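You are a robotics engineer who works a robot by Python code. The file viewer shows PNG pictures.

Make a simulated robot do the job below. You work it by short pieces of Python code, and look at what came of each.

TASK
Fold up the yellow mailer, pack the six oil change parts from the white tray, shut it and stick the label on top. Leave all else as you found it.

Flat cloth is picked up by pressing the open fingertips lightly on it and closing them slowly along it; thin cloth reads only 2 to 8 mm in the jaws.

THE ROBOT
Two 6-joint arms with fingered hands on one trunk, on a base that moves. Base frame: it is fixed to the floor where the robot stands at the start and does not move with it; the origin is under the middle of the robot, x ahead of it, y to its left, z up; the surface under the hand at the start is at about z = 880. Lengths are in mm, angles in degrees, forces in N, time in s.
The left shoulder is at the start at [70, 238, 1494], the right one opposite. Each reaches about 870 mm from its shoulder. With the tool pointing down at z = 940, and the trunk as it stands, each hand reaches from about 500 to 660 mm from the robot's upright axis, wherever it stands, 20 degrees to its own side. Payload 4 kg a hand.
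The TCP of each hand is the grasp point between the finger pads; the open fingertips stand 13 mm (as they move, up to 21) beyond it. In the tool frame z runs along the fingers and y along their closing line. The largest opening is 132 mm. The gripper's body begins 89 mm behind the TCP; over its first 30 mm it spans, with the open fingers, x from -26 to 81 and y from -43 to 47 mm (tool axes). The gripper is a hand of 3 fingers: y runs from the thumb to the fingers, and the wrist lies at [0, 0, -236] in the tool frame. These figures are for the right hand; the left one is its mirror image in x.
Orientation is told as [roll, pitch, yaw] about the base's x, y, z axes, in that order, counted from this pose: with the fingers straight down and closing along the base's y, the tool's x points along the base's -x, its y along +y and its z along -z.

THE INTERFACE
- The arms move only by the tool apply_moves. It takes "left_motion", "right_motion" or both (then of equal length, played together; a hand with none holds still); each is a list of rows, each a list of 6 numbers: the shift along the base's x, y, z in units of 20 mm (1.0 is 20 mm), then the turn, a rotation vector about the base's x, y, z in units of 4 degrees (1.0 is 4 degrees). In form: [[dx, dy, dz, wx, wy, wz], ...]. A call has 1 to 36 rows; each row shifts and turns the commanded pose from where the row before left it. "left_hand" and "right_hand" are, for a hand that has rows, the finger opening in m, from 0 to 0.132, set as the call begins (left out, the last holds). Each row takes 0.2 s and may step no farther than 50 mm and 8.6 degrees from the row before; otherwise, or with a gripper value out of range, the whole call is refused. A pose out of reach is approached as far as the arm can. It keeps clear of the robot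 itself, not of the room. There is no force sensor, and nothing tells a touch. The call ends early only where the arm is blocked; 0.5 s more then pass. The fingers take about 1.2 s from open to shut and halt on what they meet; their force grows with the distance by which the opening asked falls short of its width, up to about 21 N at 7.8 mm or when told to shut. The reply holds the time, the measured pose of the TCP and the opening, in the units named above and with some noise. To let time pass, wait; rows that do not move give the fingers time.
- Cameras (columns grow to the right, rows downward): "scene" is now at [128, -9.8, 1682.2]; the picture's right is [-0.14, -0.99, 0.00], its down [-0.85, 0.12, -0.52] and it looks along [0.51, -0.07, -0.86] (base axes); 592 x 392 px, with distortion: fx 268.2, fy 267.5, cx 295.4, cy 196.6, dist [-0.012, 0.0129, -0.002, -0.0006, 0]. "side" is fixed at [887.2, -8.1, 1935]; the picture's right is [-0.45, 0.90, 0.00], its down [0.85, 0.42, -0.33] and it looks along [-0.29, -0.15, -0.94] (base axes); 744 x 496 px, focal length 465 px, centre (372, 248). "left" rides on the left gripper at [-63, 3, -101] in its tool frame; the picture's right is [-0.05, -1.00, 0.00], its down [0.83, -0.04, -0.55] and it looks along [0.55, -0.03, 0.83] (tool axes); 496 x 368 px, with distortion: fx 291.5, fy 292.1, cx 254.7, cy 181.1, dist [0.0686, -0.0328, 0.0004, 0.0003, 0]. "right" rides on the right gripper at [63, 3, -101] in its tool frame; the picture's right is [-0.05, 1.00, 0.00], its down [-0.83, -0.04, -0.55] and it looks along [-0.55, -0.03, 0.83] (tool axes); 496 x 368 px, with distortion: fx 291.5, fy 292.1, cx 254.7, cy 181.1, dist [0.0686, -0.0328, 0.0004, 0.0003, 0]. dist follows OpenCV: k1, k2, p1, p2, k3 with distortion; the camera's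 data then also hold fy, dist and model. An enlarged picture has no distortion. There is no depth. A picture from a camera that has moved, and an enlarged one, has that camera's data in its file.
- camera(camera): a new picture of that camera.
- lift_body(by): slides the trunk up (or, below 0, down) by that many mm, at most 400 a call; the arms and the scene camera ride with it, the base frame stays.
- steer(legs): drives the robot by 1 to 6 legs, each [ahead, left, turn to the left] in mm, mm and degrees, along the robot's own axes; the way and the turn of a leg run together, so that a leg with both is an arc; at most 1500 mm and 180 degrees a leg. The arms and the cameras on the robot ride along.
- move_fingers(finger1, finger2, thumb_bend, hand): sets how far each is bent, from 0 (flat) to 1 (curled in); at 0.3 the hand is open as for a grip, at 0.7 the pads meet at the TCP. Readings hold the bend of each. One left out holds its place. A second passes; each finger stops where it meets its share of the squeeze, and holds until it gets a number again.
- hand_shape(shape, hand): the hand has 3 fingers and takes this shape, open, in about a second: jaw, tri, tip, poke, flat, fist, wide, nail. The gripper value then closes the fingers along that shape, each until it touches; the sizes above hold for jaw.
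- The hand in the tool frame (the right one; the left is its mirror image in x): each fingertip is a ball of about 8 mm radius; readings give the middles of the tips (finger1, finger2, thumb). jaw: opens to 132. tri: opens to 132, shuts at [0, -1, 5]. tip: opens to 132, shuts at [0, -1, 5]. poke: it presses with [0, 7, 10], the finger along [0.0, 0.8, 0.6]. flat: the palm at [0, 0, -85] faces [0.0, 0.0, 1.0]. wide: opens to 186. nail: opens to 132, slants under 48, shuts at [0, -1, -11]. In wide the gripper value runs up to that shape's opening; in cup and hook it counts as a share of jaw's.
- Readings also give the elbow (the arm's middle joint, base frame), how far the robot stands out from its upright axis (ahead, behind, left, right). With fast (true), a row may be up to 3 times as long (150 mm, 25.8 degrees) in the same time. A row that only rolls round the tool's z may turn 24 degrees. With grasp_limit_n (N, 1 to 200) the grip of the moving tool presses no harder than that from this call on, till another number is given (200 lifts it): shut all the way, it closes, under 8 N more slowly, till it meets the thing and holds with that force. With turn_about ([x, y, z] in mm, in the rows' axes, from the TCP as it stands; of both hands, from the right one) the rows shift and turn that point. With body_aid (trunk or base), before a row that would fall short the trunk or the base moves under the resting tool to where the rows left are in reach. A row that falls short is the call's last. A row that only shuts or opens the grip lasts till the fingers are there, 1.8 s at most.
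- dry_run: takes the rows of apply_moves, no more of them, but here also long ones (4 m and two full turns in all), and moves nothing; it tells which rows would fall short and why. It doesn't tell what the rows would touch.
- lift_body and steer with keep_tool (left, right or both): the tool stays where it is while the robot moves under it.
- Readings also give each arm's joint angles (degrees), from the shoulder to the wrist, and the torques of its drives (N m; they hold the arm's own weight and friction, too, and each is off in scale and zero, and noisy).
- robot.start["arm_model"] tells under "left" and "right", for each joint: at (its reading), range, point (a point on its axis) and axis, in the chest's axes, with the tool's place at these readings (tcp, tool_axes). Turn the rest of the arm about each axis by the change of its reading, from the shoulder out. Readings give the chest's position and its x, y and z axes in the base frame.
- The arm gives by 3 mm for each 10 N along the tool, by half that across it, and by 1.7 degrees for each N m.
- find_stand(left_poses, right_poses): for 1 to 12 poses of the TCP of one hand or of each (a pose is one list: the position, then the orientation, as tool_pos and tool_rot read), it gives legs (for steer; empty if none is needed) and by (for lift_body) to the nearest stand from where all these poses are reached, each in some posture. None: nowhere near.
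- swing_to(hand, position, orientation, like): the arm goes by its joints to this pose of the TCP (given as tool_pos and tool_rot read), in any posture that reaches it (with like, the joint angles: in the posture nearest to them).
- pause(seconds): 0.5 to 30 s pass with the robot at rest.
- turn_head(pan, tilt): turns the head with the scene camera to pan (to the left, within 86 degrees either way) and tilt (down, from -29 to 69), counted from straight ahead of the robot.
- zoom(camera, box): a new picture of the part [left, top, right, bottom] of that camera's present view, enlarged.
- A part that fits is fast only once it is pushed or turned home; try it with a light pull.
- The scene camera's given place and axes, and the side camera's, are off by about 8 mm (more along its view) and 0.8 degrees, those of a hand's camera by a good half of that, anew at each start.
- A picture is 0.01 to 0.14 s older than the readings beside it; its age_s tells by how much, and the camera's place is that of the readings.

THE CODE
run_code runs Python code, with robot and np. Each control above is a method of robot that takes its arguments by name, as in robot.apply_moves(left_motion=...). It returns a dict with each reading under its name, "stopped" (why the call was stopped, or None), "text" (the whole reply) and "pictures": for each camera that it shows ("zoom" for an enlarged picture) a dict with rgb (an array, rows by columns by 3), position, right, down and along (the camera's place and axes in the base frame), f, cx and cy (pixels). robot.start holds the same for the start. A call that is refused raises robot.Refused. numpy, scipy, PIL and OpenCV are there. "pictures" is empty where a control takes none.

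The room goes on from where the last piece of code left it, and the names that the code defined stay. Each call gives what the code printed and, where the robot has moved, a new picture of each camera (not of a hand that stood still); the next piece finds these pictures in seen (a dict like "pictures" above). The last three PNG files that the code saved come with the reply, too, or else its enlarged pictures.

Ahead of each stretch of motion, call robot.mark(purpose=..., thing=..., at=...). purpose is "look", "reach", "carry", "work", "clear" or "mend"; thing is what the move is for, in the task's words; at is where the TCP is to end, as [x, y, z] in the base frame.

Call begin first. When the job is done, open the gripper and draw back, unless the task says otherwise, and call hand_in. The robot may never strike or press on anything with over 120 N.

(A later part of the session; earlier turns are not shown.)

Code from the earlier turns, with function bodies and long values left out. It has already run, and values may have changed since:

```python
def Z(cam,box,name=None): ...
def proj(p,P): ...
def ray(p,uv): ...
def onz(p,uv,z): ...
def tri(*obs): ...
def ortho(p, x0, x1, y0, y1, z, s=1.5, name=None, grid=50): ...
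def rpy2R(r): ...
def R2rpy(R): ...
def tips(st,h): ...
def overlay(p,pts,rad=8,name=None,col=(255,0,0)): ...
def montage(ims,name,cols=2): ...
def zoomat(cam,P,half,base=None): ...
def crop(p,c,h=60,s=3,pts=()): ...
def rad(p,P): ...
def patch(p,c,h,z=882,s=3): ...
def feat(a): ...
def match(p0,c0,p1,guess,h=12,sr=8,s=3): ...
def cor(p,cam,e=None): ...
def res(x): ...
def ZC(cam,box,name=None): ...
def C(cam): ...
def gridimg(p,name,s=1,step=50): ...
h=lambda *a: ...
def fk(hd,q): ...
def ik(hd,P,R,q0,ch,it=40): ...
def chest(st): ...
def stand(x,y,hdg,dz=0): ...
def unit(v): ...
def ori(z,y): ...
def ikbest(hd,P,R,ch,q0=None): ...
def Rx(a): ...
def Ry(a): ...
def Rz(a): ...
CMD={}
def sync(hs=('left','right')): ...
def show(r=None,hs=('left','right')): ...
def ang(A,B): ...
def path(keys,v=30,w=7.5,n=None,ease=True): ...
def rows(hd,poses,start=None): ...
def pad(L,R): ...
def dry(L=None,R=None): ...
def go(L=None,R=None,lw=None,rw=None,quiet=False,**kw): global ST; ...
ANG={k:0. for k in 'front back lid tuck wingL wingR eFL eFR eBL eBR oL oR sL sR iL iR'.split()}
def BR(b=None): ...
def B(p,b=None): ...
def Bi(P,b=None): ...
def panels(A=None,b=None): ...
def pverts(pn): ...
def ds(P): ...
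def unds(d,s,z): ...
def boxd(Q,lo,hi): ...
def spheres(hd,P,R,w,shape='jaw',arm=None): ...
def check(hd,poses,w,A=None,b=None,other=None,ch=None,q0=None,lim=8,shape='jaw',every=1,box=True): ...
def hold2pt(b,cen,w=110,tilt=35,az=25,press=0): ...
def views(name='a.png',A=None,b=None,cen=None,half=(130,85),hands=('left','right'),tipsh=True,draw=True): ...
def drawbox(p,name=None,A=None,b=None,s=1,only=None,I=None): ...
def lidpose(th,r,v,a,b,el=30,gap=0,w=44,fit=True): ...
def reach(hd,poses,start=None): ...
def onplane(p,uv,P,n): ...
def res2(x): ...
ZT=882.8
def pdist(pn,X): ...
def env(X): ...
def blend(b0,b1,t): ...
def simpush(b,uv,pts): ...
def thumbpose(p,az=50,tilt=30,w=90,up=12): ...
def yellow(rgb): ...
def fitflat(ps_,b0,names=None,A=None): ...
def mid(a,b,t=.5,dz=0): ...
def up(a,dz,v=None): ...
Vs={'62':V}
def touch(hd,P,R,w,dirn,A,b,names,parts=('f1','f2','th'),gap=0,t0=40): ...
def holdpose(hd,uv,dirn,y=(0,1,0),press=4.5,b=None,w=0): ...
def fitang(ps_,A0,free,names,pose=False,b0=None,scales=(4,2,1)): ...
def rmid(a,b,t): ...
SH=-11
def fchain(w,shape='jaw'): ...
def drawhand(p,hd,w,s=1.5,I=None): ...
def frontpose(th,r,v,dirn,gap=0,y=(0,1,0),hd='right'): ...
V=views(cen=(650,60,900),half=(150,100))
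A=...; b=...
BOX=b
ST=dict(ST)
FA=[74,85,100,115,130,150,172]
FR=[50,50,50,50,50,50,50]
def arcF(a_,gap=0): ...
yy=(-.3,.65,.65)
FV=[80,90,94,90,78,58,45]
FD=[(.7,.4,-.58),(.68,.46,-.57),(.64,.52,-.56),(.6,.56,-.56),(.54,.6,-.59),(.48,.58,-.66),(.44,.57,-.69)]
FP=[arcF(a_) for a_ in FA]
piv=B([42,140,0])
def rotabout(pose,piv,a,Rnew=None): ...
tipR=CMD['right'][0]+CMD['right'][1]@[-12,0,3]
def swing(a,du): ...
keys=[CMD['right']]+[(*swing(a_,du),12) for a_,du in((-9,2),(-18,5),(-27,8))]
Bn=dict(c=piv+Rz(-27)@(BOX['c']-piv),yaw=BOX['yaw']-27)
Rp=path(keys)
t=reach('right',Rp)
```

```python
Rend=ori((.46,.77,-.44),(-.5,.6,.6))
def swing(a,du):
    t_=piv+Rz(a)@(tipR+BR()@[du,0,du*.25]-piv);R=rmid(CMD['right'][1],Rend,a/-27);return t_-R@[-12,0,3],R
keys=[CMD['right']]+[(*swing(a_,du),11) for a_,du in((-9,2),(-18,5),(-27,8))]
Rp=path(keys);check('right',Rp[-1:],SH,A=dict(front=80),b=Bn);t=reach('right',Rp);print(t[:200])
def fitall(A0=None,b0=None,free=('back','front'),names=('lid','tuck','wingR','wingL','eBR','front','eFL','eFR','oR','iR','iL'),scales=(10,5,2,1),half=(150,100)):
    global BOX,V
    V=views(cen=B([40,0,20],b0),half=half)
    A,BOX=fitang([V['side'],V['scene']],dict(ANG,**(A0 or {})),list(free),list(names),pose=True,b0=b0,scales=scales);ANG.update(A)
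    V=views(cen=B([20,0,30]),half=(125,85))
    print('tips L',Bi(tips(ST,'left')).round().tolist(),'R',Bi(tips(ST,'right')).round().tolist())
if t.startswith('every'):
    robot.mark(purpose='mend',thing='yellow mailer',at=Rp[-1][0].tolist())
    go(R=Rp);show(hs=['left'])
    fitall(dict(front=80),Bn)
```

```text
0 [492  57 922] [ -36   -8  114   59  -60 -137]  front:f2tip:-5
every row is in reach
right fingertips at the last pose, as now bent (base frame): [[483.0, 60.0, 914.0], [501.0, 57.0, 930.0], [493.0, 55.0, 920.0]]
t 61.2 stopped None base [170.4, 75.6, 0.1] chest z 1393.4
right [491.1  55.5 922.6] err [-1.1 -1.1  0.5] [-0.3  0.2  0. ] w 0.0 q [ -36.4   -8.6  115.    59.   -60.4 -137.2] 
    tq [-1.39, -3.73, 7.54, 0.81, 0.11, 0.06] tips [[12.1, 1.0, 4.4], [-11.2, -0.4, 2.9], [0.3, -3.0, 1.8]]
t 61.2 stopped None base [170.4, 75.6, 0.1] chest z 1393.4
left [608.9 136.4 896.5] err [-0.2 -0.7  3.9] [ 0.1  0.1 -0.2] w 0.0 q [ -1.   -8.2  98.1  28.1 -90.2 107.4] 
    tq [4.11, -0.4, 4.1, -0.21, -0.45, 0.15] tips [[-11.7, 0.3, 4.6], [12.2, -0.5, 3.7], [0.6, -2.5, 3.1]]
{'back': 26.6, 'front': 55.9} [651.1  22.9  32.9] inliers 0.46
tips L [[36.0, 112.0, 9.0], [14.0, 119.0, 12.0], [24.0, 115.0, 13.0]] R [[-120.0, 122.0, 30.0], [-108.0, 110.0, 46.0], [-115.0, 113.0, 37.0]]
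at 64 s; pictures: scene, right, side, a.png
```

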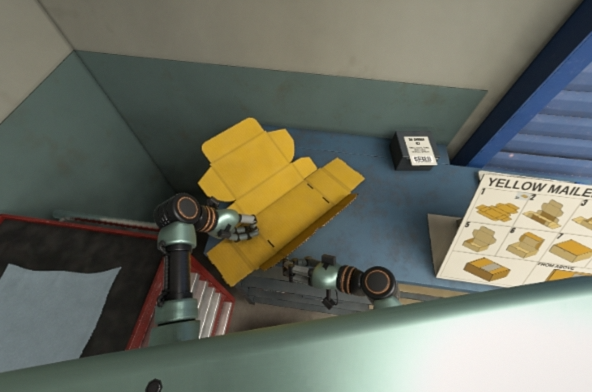

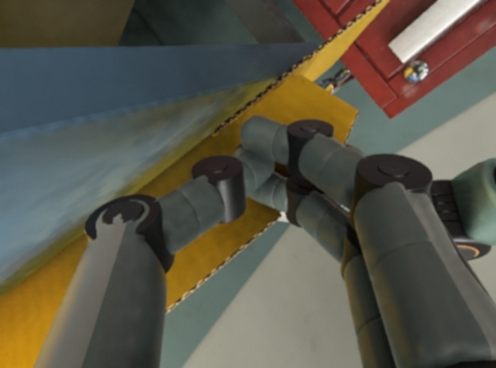

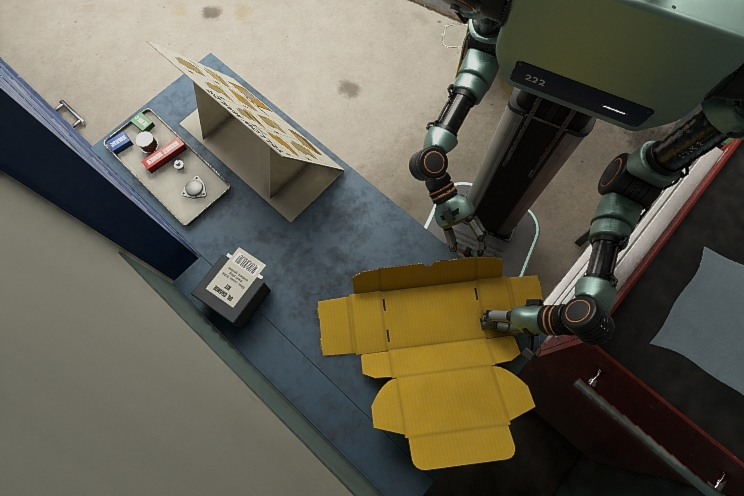

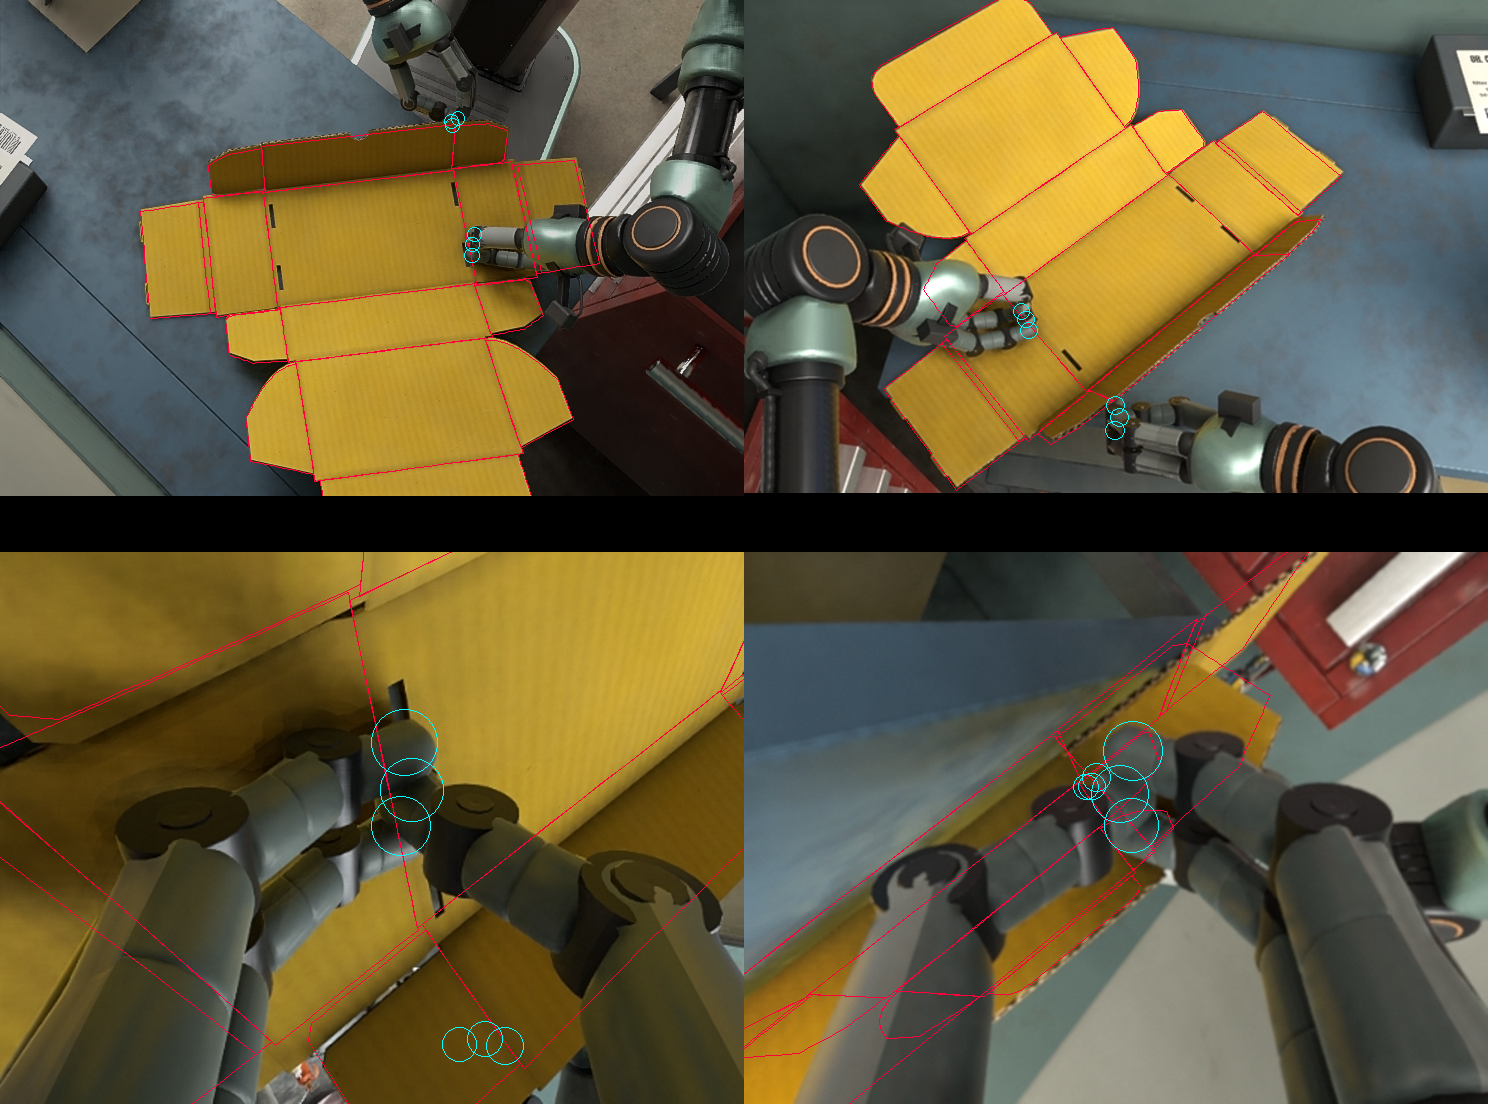

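```python
yy=(-.3,.6,.7)
FA=[57,70,85,100,115,130,150,172];FR=[53,52,51,50,50,50,50,50];FV=[110,106,103,101,99,94,82,70]
FD=[(.79,.42,-.45),(.73,.48,-.46),(.68,.54,-.48),(.63,.58,-.5),(.58,.62,-.52),(.53,.63,-.56),(.48,.62,-.61),(.44,.61,-.66)]
FP=[arcF(a_) for a_ in FA]
check('right',[CMD['right']]+FP,SH,A=[dict(front=a_) for a_ in [56]+FA],other=(*CMD['left'],SH));print(reach('right',FP)[:200])
print([Bi(p[0]+p[1]@[-12,0,3]).round().tolist() for p in FP])
```

```text
0 [492  57 922] [ -36   -8  114   60  -60 -137]  front:f2tip:-4 eFL:f2tip:-5
1 [495  51 917] [ -34   -6  113   61  -61 -135]  front:f2tip:0 eFL:f2tip:1
2 [505  53 926] [ -29   -4  113   59  -67 -131]  front:f2tip:0 eFL:f2tip:3
3 [519  58 933] [ -24   -4  112   56  -74 -127]  front:f2tip:0 eFL:f2tip:5
4 [533  64 936] [ -19   -5  109   54  -79 -126]  front:f2tip:0 eFL:f2tip:6
5 [548  71 935] [ -13   -6  105   52  -84 -125]  front:f2tip:0 eFL:f2tip:7
6 [563  75 929] [  -9   -7  102   48  -87 -124]  front:thtip:0
7 [582  73 919] [  -4   -8   97   44  -89 -124]  front:thtip:0
8 [597  68 903] [   0   -8   92   41  -89 -126]  base:f1tip:5 front:f1tip:0
every row is in reach
right fingertips at the last pose, as now bent (base frame): [[586.0, 66.0, 896.0], [606.0, 73.0, 907.0], [598.0, 66.0, 901.0]]
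[[-107.0, 104.0, 41.0], [-96.0, 101.0, 49.0], [-82.0, 98.0, 56.0], [-66.0, 97.0, 59.0], [-49.0, 95.0, 57.0], [-34.0, 91.0, 51.0], [-19.0, 79.0, 40.0], [-9.0, 68.0, 24.0]]
at 67 s; pictures: scene, side
```

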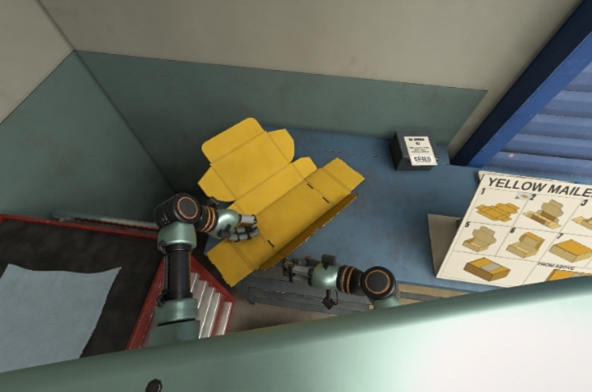

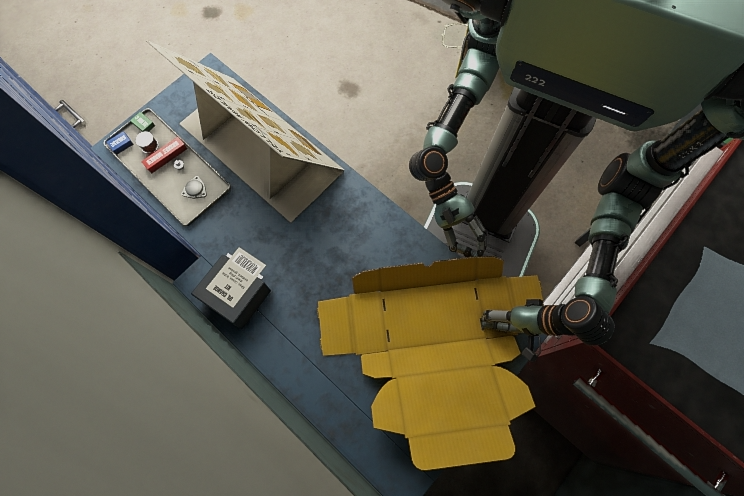

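```python
FV=[110,109,108,107,106,104,100,96]
FD=[(.79,.42,-.45),(.73,.5,-.46),(.67,.57,-.47),(.62,.61,-.48),(.57,.66,-.49),(.53,.68,-.51),(.48,.7,-.54),(.44,.7,-.57)]
FP=[arcF(a_) for a_ in FA]
check('right',FP[3:],SH,A=[dict(front=a_) for a_ in FA[3:]],other=(*CMD['left'],SH))
Rp=path([CMD['right']]+[(*arcF(a_),10) for a_ in(70,85,100,113,125)]);t=reach('right',Rp+FP[-2:]);print(t[:100])
if t.startswith('every'):
    robot.mark(purpose='work',thing='yellow mailer',at=Rp[-1][0].tolist())
    go(R=Rp);show(hs=['left'])
    fitall(dict(front=120))
```

```text
0 [530  69 936] [ -18   -5  108   56  -80 -127]  front:f2tip:0 eFL:f2tip:2
1 [544  77 935] [ -13   -6  103   55  -85 -126]  front:f2tip:0 eFL:f2tip:2
2 [558  83 929] [  -8   -7   99   52  -87 -126]  front:thtip:0 eFL:f2tip:3
3 [571  87 920] [  -4   -8   94   50  -89 -127]  front:th:0 eFL:f1tip:7
4 [583  90 905] [   0   -8   88   47  -89 -128]  base:th:6 front:th:0 eFL:f1tip:7
every row is in reach
right fingertips at the last pose, as now bent (base frame): [[571.0, 87.0, 89
t 70.9 stopped None base [170.4, 75.6, 0.1] chest z 1393.3
right [551.7  78.7 933. ] err [-2.1 -2.7  1.7] [-0.3  0.1  0.1] w 0.0 q [ -10.5   -6.5  101.9   52.9  -86.6 -125.7] 
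    tq [8.04, -4.21, 7.16, 0.83, 0.87, 0.07] tips [[12.1, 1.0, 4.4], [-11.6, 0.9, 2.3], [0.3, -1.9, 2.2]]
t 70.9 stopped None base [170.4, 75.6, 0.1] chest z 1393.3
left [610.  135.8 897.3] err [ 0.9 -1.3  4.7] [ 0.  -0.1 -0.1] w 0.0 q [ -0.9  -8.2  98.1  28.2 -90.2 107.5] 
    tq [2.75, -0.64, 3.04, -0.42, -0.6, -0.01] tips [[-11.7, 0.3, 4.6], [11.8, -1.2, 3.5], [0.4, -3.7, 3.1]]
{'back': 25.6, 'front': 97.6} [659.6  24.9  35.7] inliers 0.5
tips L [[34.0, 113.0, 10.0], [12.0, 120.0, 13.0], [22.0, 115.0, 14.0]] R [[-64.0, 114.0, 42.0], [-46.0, 106.0, 56.0], [-55.0, 107.0, 48.0]]
at 74 s; pictures: scene, right, side, a.png
```

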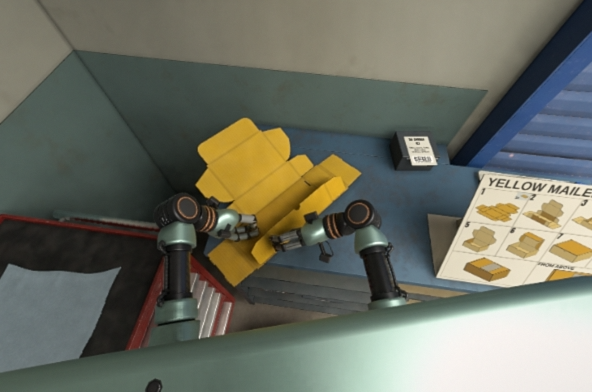

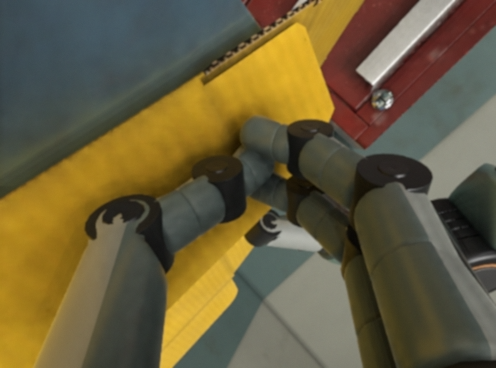

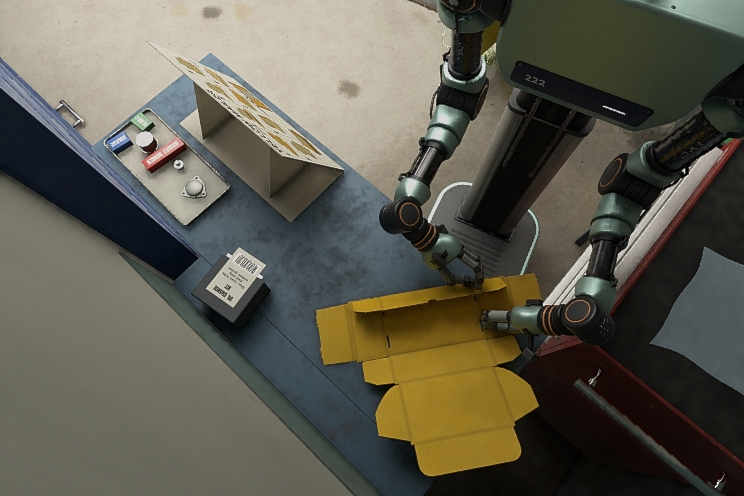

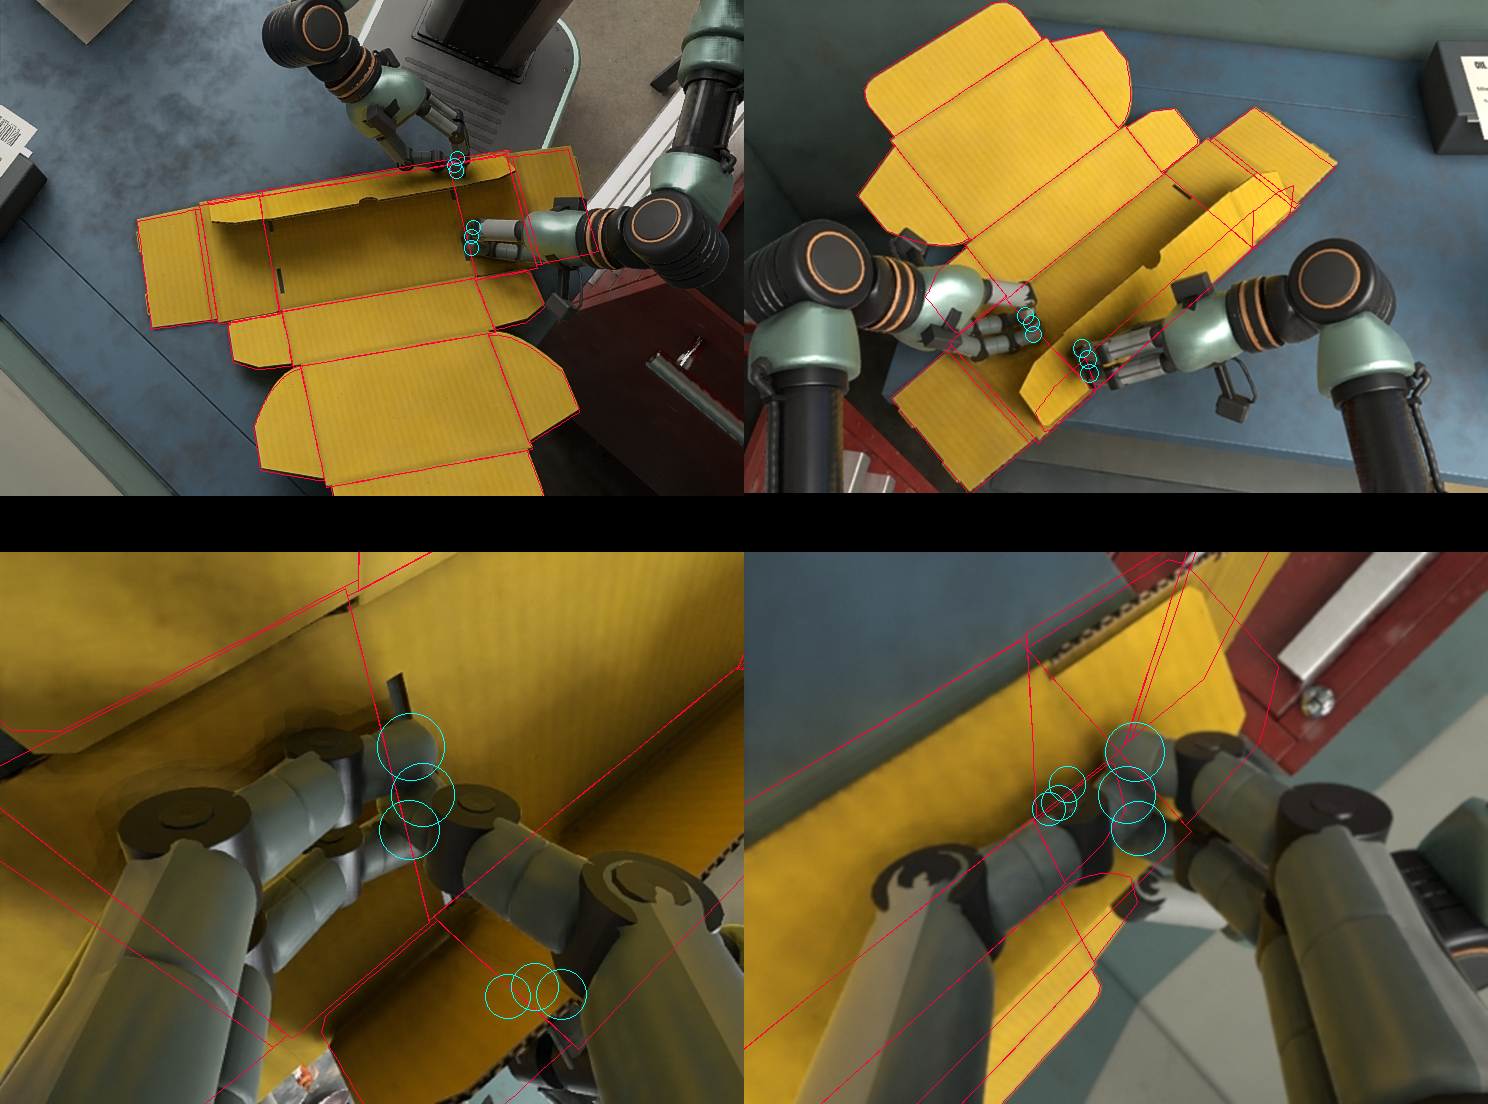

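```python
ANG['front']=119
FV=[110,109,108,108,108,108,106,102]
FD=[(.79,.42,-.45),(.73,.5,-.46),(.67,.57,-.47),(.62,.61,-.48),(.59,.63,-.5),(.56,.64,-.52),(.52,.65,-.55),(.48,.66,-.58)]
FR=[53,52,51,50,49,48,47,47]
FP=[arcF(a_) for a_ in(132,145,158,170)]
check('right',FP,SH,A=[dict(front=a_) for a_ in(132,145,158,170)],other=(*CMD['left'],SH));check('left',[CMD['left']],SH,A=dict(front=172))
Rp=path([CMD['right']]+[(*p,9) for p in FP]);t=reach('right',Rp);print(t[:100])
if t.startswith('every'):
    robot.mark(purpose='work',thing='yellow mailer',at=Rp[-1][0].tolist())
    go(R=Rp);show(hs=['left'])
    V=views(A=dict(front=170),cen=B([-20,30,20]),half=(90,60))
```

```text
0 [561  84 927] [  -8   -8   99   51  -87 -127]  front:thtip:0 eFL:thtip:2
1 [569  88 920] [  -5   -8   96   49  -88 -128]  front:thtip:0 eFL:thtip:2
2 [576  90 913] [  -3   -9   93   47  -88 -128]  front:th:0 eFL:f1tip:3
3 [581  91 905] [  -1   -9   90   46  -89 -129]  base:th:7 front:th:0 eFL:f1tip:2
0 [609 137 893] [ -1  -8  97  29 -89 107]  table:f1tip:-0 base:f1tip:-3 eFL:f2tip:5 oL:f1tip:-4 sL:f2:8
every row is in reach
right fingertips at the last pose, as now bent (base frame): [[570.0, 89.0, 89
t 77.9 stopped None base [170.3, 75.5, 0.1] chest z 1394.3
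right [578.7  86.9 913.9] err [-2.5 -4.5  9.1] [ 0.5 -0.9  0. ] w 0.0 q [  -2.1   -8.7   92.5   46.6  -89.5 -128.8] 
    tq [3.16, -0.67, 0.94, -1.81, 1.4, 0.25] tips [[12.1, 1.0, 4.4], [-12.7, 5.0, 4.1], [0.7, -0.1, 0.8]]
t 77.9 stopped None base [170.3, 75.5, 0.1] chest z 1394.3
left [607.3 135.  895.7] err [-1.8 -2.1  3.1] [ 0.2  0.1 -0.1] w 0.0 q [ -1.1  -8.2  97.9  28.2 -90.  107.4] 
    tq [4.52, -1.72, 4.97, 0.03, -0.08, 0.14] tips [[-12.4, 1.2, 3.8], [12.4, -0.1, 3.5], [0.0, -1.9, 2.8]]
at 79 s; pictures: scene, right, side, a.png
```

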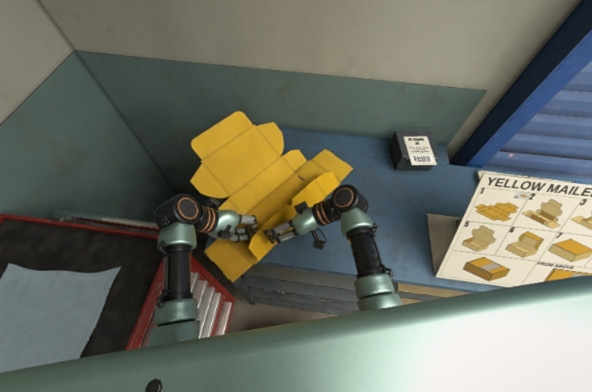

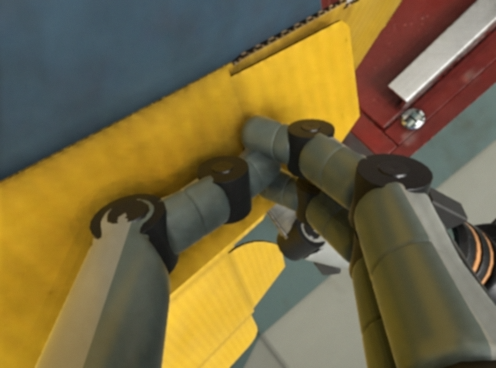

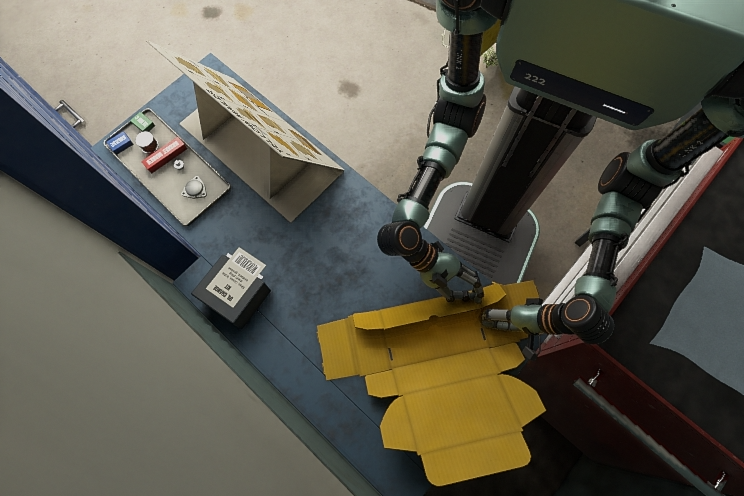

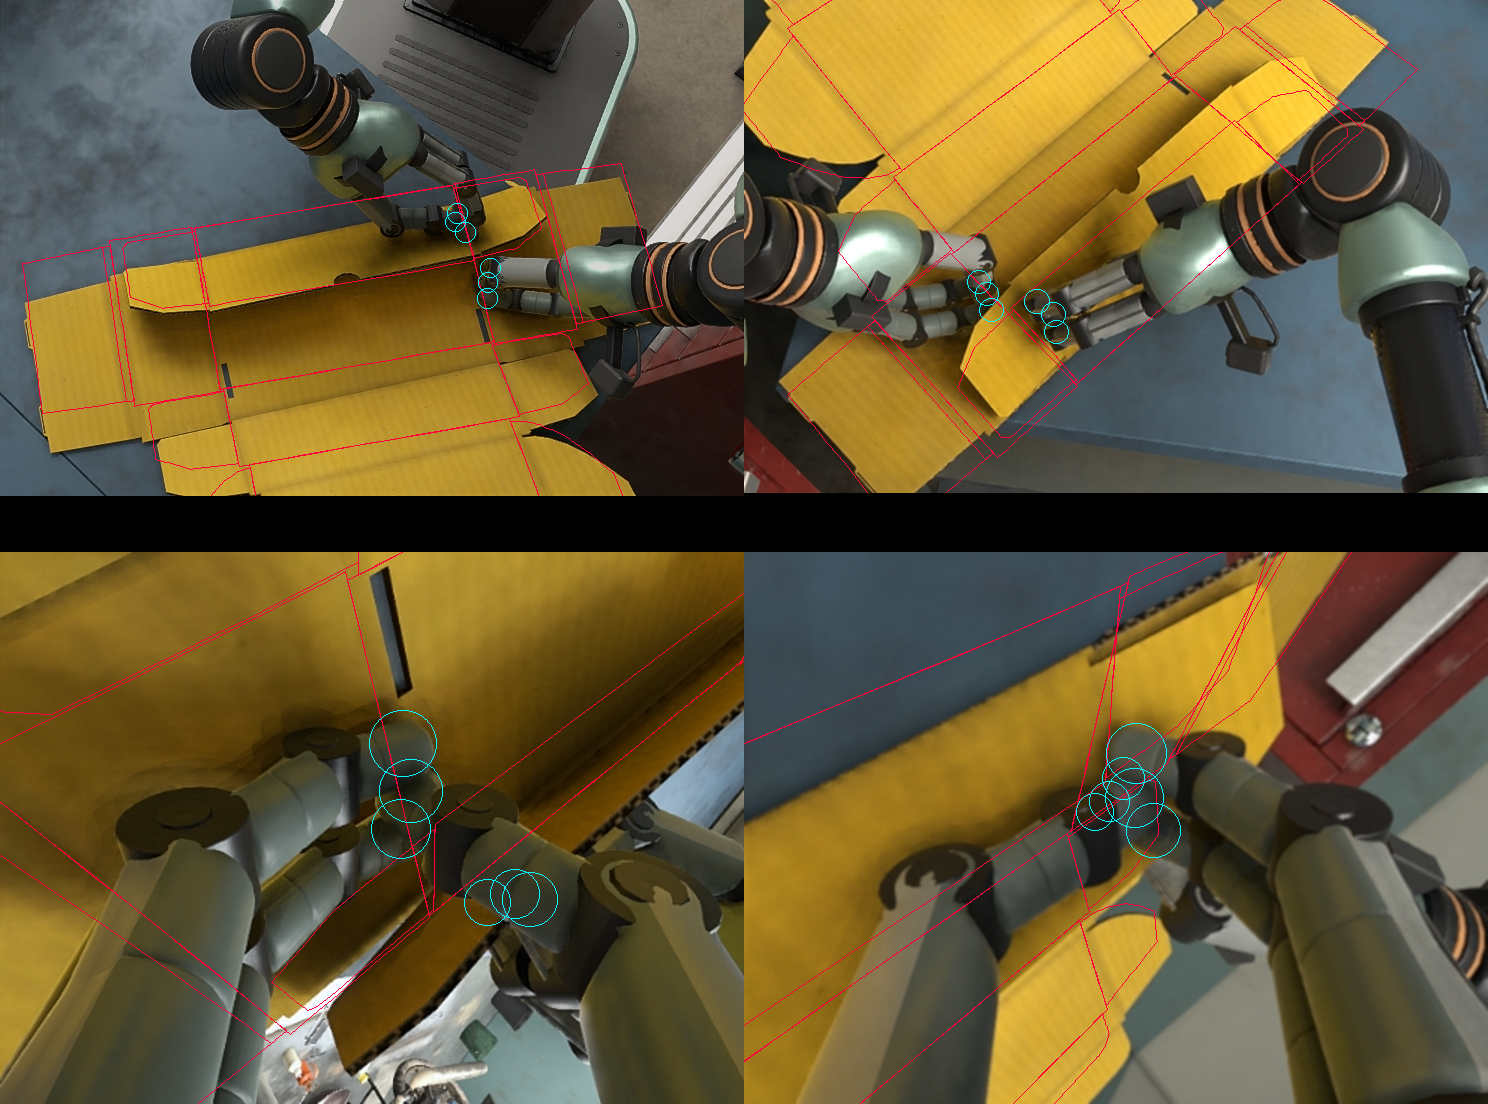

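```python
Vs['f170']=V
fitall(dict(front=135,back=30),dict(c=B([20,0,0]),yaw=37.),names=('lid','tuck','wingR','wingL','eBR','oR','iR','iL'),free=('back',))
a=ZC('scene',[235,165,355,265]);b_=ZC('side',[340,265,520,365])
montage([drawbox(a,None,dict(front=135),s=1.25),drawbox(b_,None,dict(front=135)),drawbox(V['left'],None,dict(front=135),s=1.5),drawbox(V['right'],None,dict(front=135),s=1.5)],'a.png')
```

```text
{'back': 31.2} [679.8  37.8  37.7] inliers 0.59
tips L [[13.0, 115.0, 8.0], [-10.0, 124.0, 11.0], [1.0, 118.0, 12.0]] R [[-58.0, 107.0, 23.0], [-38.0, 104.0, 39.0], [-50.0, 101.0, 30.0]]
at 85 s; pictures: a.png
```

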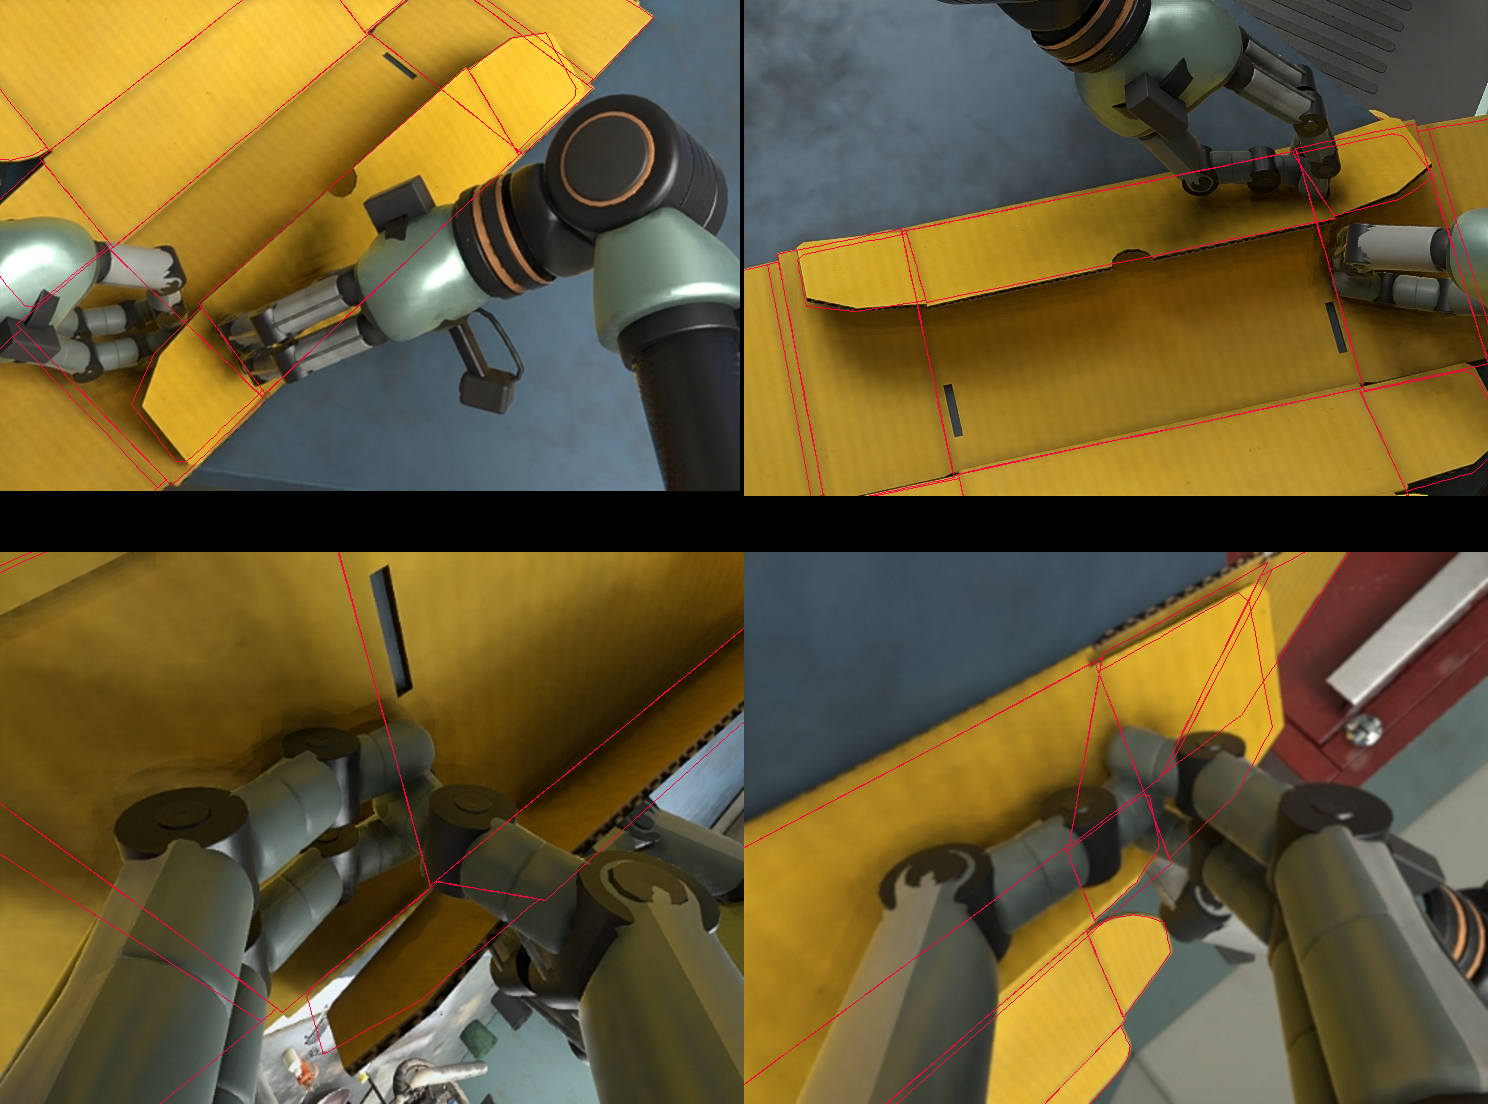

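```python
FR=[45,45,44,42,40,36,36,36];FV=[104]*8
FD=[(.81,.4,-.43),(.77,.44,-.46),(.71,.52,-.47),(.66,.57,-.48),(.61,.61,-.5),(.57,.63,-.53),(.52,.65,-.55),(.48,.66,-.58)]
Rp=path([CMD['right']]+[(*arcF(a_),12) for a_ in(128,105,80,58)]);check('right',Rp[-1:],SH,A=dict(front=58));t=reach('right',Rp);print(t[:100])
if t.startswith('every'):
    robot.mark(purpose='clear',thing='yellow mailer',at=Rp[-1][0].tolist())
    go(R=Rp);show(hs=['left'])
    fitall(dict(front=70))
```

```text
0 [529  51 911] [ -25   -4  106   62  -64 -134]  front:f2tip:0 eFL:f2:3
every row is in reach
right fingertips at the last pose, as now bent (base frame): [[520.0, 53.0, 90
t 89.1 stopped None base [170.4, 75.5, 0.1] chest z 1395.4
right [528.6  49.6 910.9] err [-0.5 -1.2 -0.1] [-0.3  0.3 -0.3] w 0.0 q [ -26.4   -3.5  107.4   62.2  -63.5 -134.1] 
    tq [1.59, -1.13, 6.62, 0.55, -0.09, -0.01] tips [[12.1, 1.0, 4.4], [-12.2, 1.1, 3.6], [0.0, -0.9, 0.8]]
t 89.1 stopped None base [170.4, 75.5, 0.1] chest z 1395.4
left [608.3 135.4 895.4] err [-0.8 -1.7  2.8] [ 0.1  0.2 -0.1] w 0.0 q [ -1.   -8.2  97.9  28.1 -90.1 107.4] 
    tq [4.49, -1.33, 4.88, -0.13, 0.07, 0.07] tips [[-12.0, -0.3, 4.4], [12.4, -0.1, 3.5], [-0.3, -2.2, 2.3]]
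{'back': 31.7, 'front': 71.2} [685.3  39.2  39.8] inliers 0.5
tips L [[12.0, 116.0, 8.0], [-10.0, 126.0, 11.0], [1.0, 120.0, 12.0]] R [[-117.0, 117.0, 19.0], [-104.0, 104.0, 35.0], [-113.0, 108.0, 27.0]]
at 92 s; pictures: scene, right, side, a.png
```

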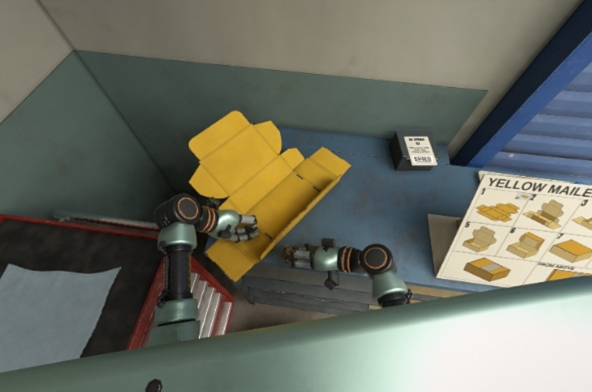

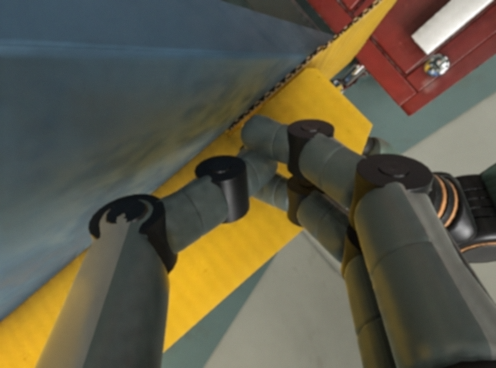

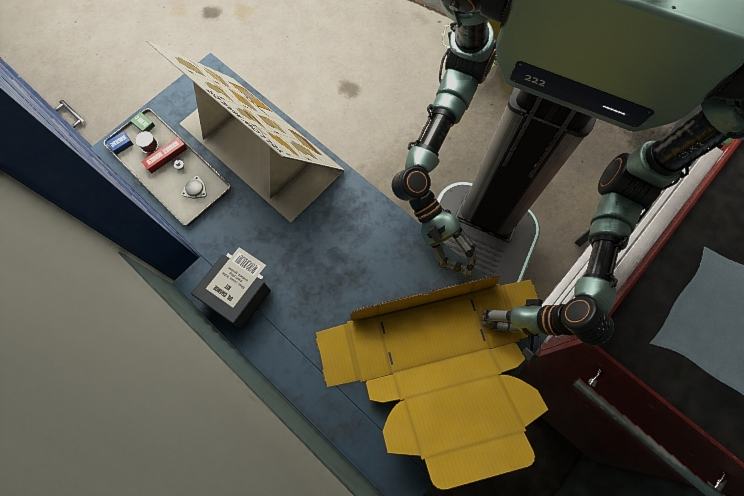

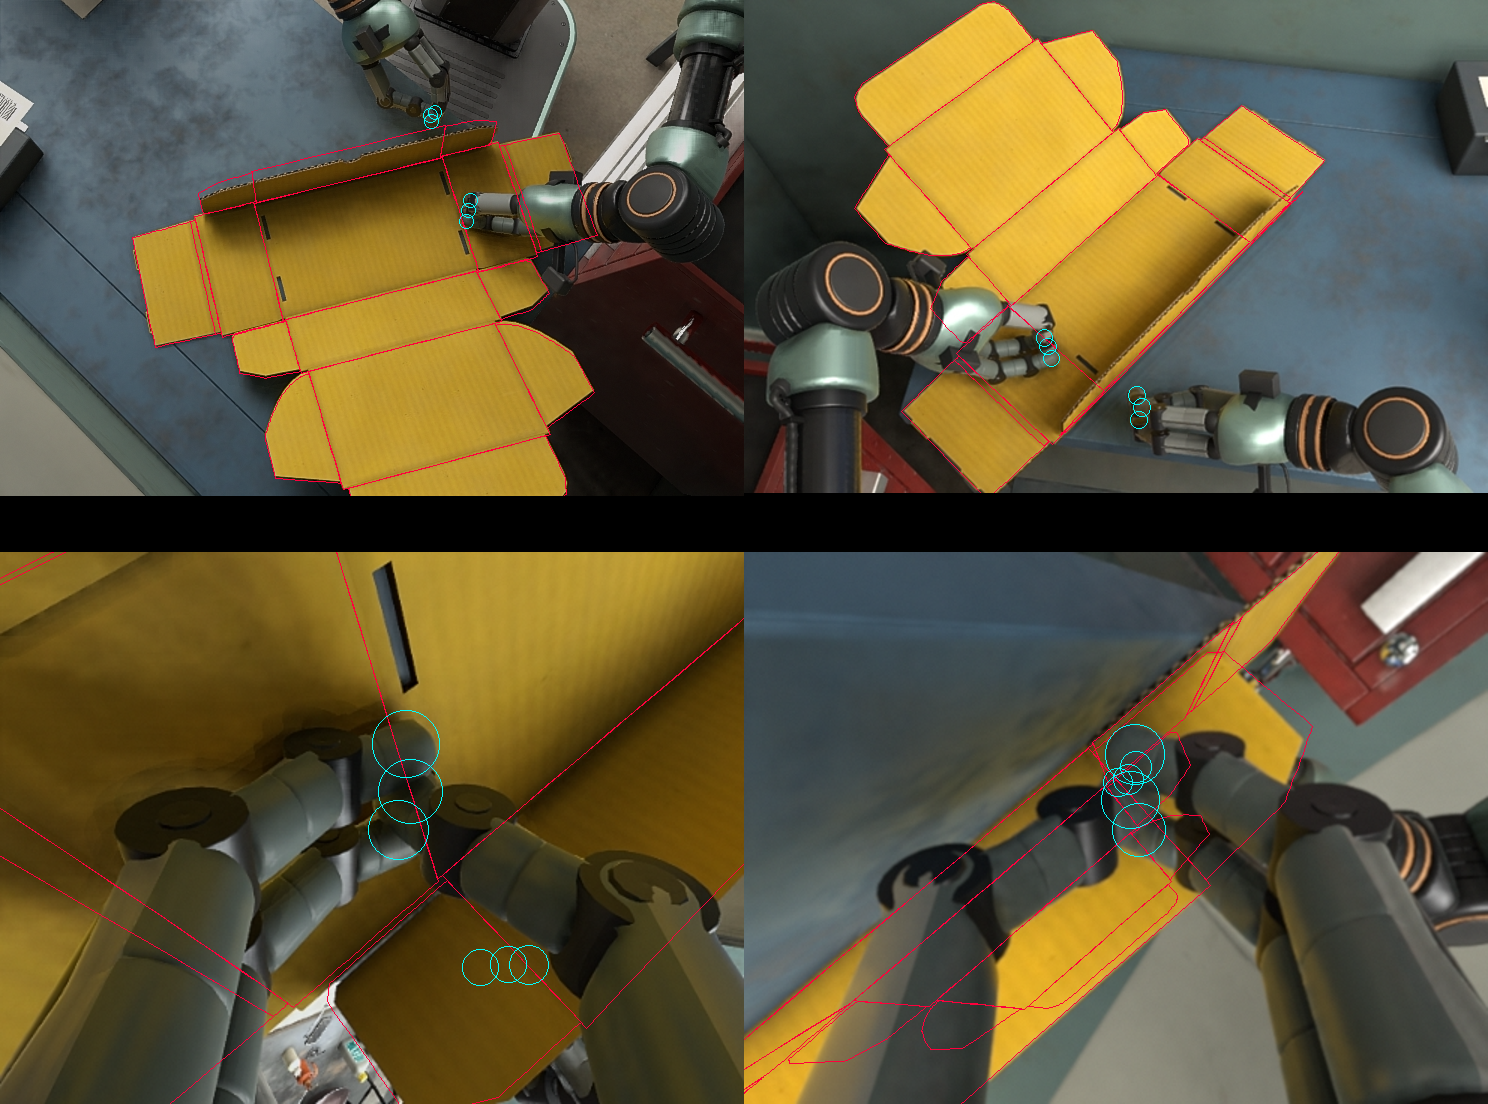

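```python
a=ZC('side',[340,262,510,362]);b_=ZC('scene',[235,150,365,260])
montage([drawbox(a,None,dict(front=78,eFL=6),only=('front','eFL','eFR','base')),drawbox(b_,None,dict(front=78,eFL=6),s=1.25,only=('front','eFL','eFR','base'))],'a.png')
ANG.update(front=78,eFL=6,back=31.5)
def wallgrip(b,v=10,r=45,lean=40,th=78):
    t=np.radians(th);rh=np.array([-np.cos(t),0,np.sin(t)]);ni=np.array([np.sin(t),0,np.cos(t)]);l=np.radians(lean)
    R=BR(b)@ori(-rh*np.cos(l)+np.array([0,1.,0])*np.sin(l),ni);return B(np.array([-67,v,-1])+rh*r,b)-R[:,2]*4,R
g0=wallgrip(BOX);B2=dict(c=unds(48,268,ZT),yaw=-21.);print(B2)
pre=(g0[0]-g0[1][:,2]*58,g0[1])
Rp=path([CMD['right'],(B([-128,70,75]),rmid(CMD['right'][1],g0[1],.35)),pre,(*g0,15)])
check('right',Rp,[0,20,40]+[56]*30,other=(*CMD['left'],SH))
bs=[blend(BOX,B2,t) for t in np.linspace(0,1,7)];GP_=[wallgrip(b) for b in bs]
check('right',GP_,-8,b=bs,q0=[20,0,0,80,20,-90,-40]);print(reach('right',Rp+GP_)[:200])
for b in bs:
    X=np.vstack([pverts(p) for p in panels(None,b).values()]);print({k:round(v.min()) for k,v in env(X).items() if k!='table'})
```

```text
{'c': array([538. ,   9.1, 882.8]), 'yaw': -21.0}
0 [529  46 918] [ -25   -3  109   60  -65 -128]  
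1 [531  37 931] [ -25   -2  113   55  -69 -115]  
2 [534  28 943] [ -23   -2  117   50  -73 -104]  
3 [538  19 952] [-21  -1 119  47 -79 -93]  
4 [542  11 958] [-18   0 119  45 -84 -84]  
5 [549   4 961] [-14   0 118  43 -89 -75]  
6 [560  -4 963] [ -9   1 116  43 -94 -67]  
7 [574 -12 966] [ -4   2 112  43 -99 -60]  
8 [590 -19 968] [   2    3  107   43 -103  -53]  
9 [606 -26 970] [   7    3  101   44 -107  -47]  
10 [620 -32 971] [  13    4   95   44 -110  -42]  
11 [631 -36 972] [  17    4   88   44 -113  -38]  
12 [637 -39 972] [  21    4   82   45 -115  -33] IK!1 
13 [638 -38 971] [  23    3   79   45 -115  -30] IK!7 
14 [636 -33 964] [  22    3   78   43 -115  -31] IK!2 
15 [632 -23 951] [  21    1   78   42 -114  -32]  
16 [626 -11 936] [  20    0   77   40 -112  -33]  
17 [621  -4 929] [  19   -1   77   39 -111  -34]  
0 [621  -4 929] [  19   -1   77   39 -111  -34]  front:thtip:-5
1 [590   3 929] [   8   -1   91   41 -107  -24]  front:f2tip:-5
2 [561  10 929] [  -2   -2  102   40 -102  -15]  front:thtip:-5
3 [534  19 929] [-11  -5 112  37 -96  -9]  front:f2tip:-5
4 [510  28 929] [-21 -10 119  32 -90  -5]  front:f2tip:-5
5 [488  36 929] [-30 -10 125  25 -83  -5] IK!50 front:thtip:-5
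6 [469  44 929] [-39 -10 130  20 -76  -6] IK!104 front:thtip:-5
right hand would fall short: row 14, 15, 24, 25 (row 14: joint 5 at its end (1 is at the shoulder); short by 3.0 mm and 5.0 degrees; no clear posture reaches the last pose from here; it does with the 
{'chest': 52, 'handle': 107, 'wall': 67, 'sign': 329, 'disp': 145}
{'chest': 40, 'handle': 86, 'wall': 78, 'sign': 286, 'disp': 124}
{'chest': 44, 'handle': 74, 'wall': 81, 'sign': 244, 'disp': 147}
{'chest': 42, 'handle': 72, 'wall': 91, 'sign': 187, 'disp': 131}
{'chest': 29, 'handle': 80, 'wall': 110, 'sign': 137, 'disp': 159}
{'chest': 37, 'handle': 101, 'wall': 137, 'sign': 108, 'disp': 156}
{'chest': 57, 'handle': 108, 'wall': 159, 'sign': 113, 'disp': 150}
at 96 s; pictures: scene, side, a.png
```

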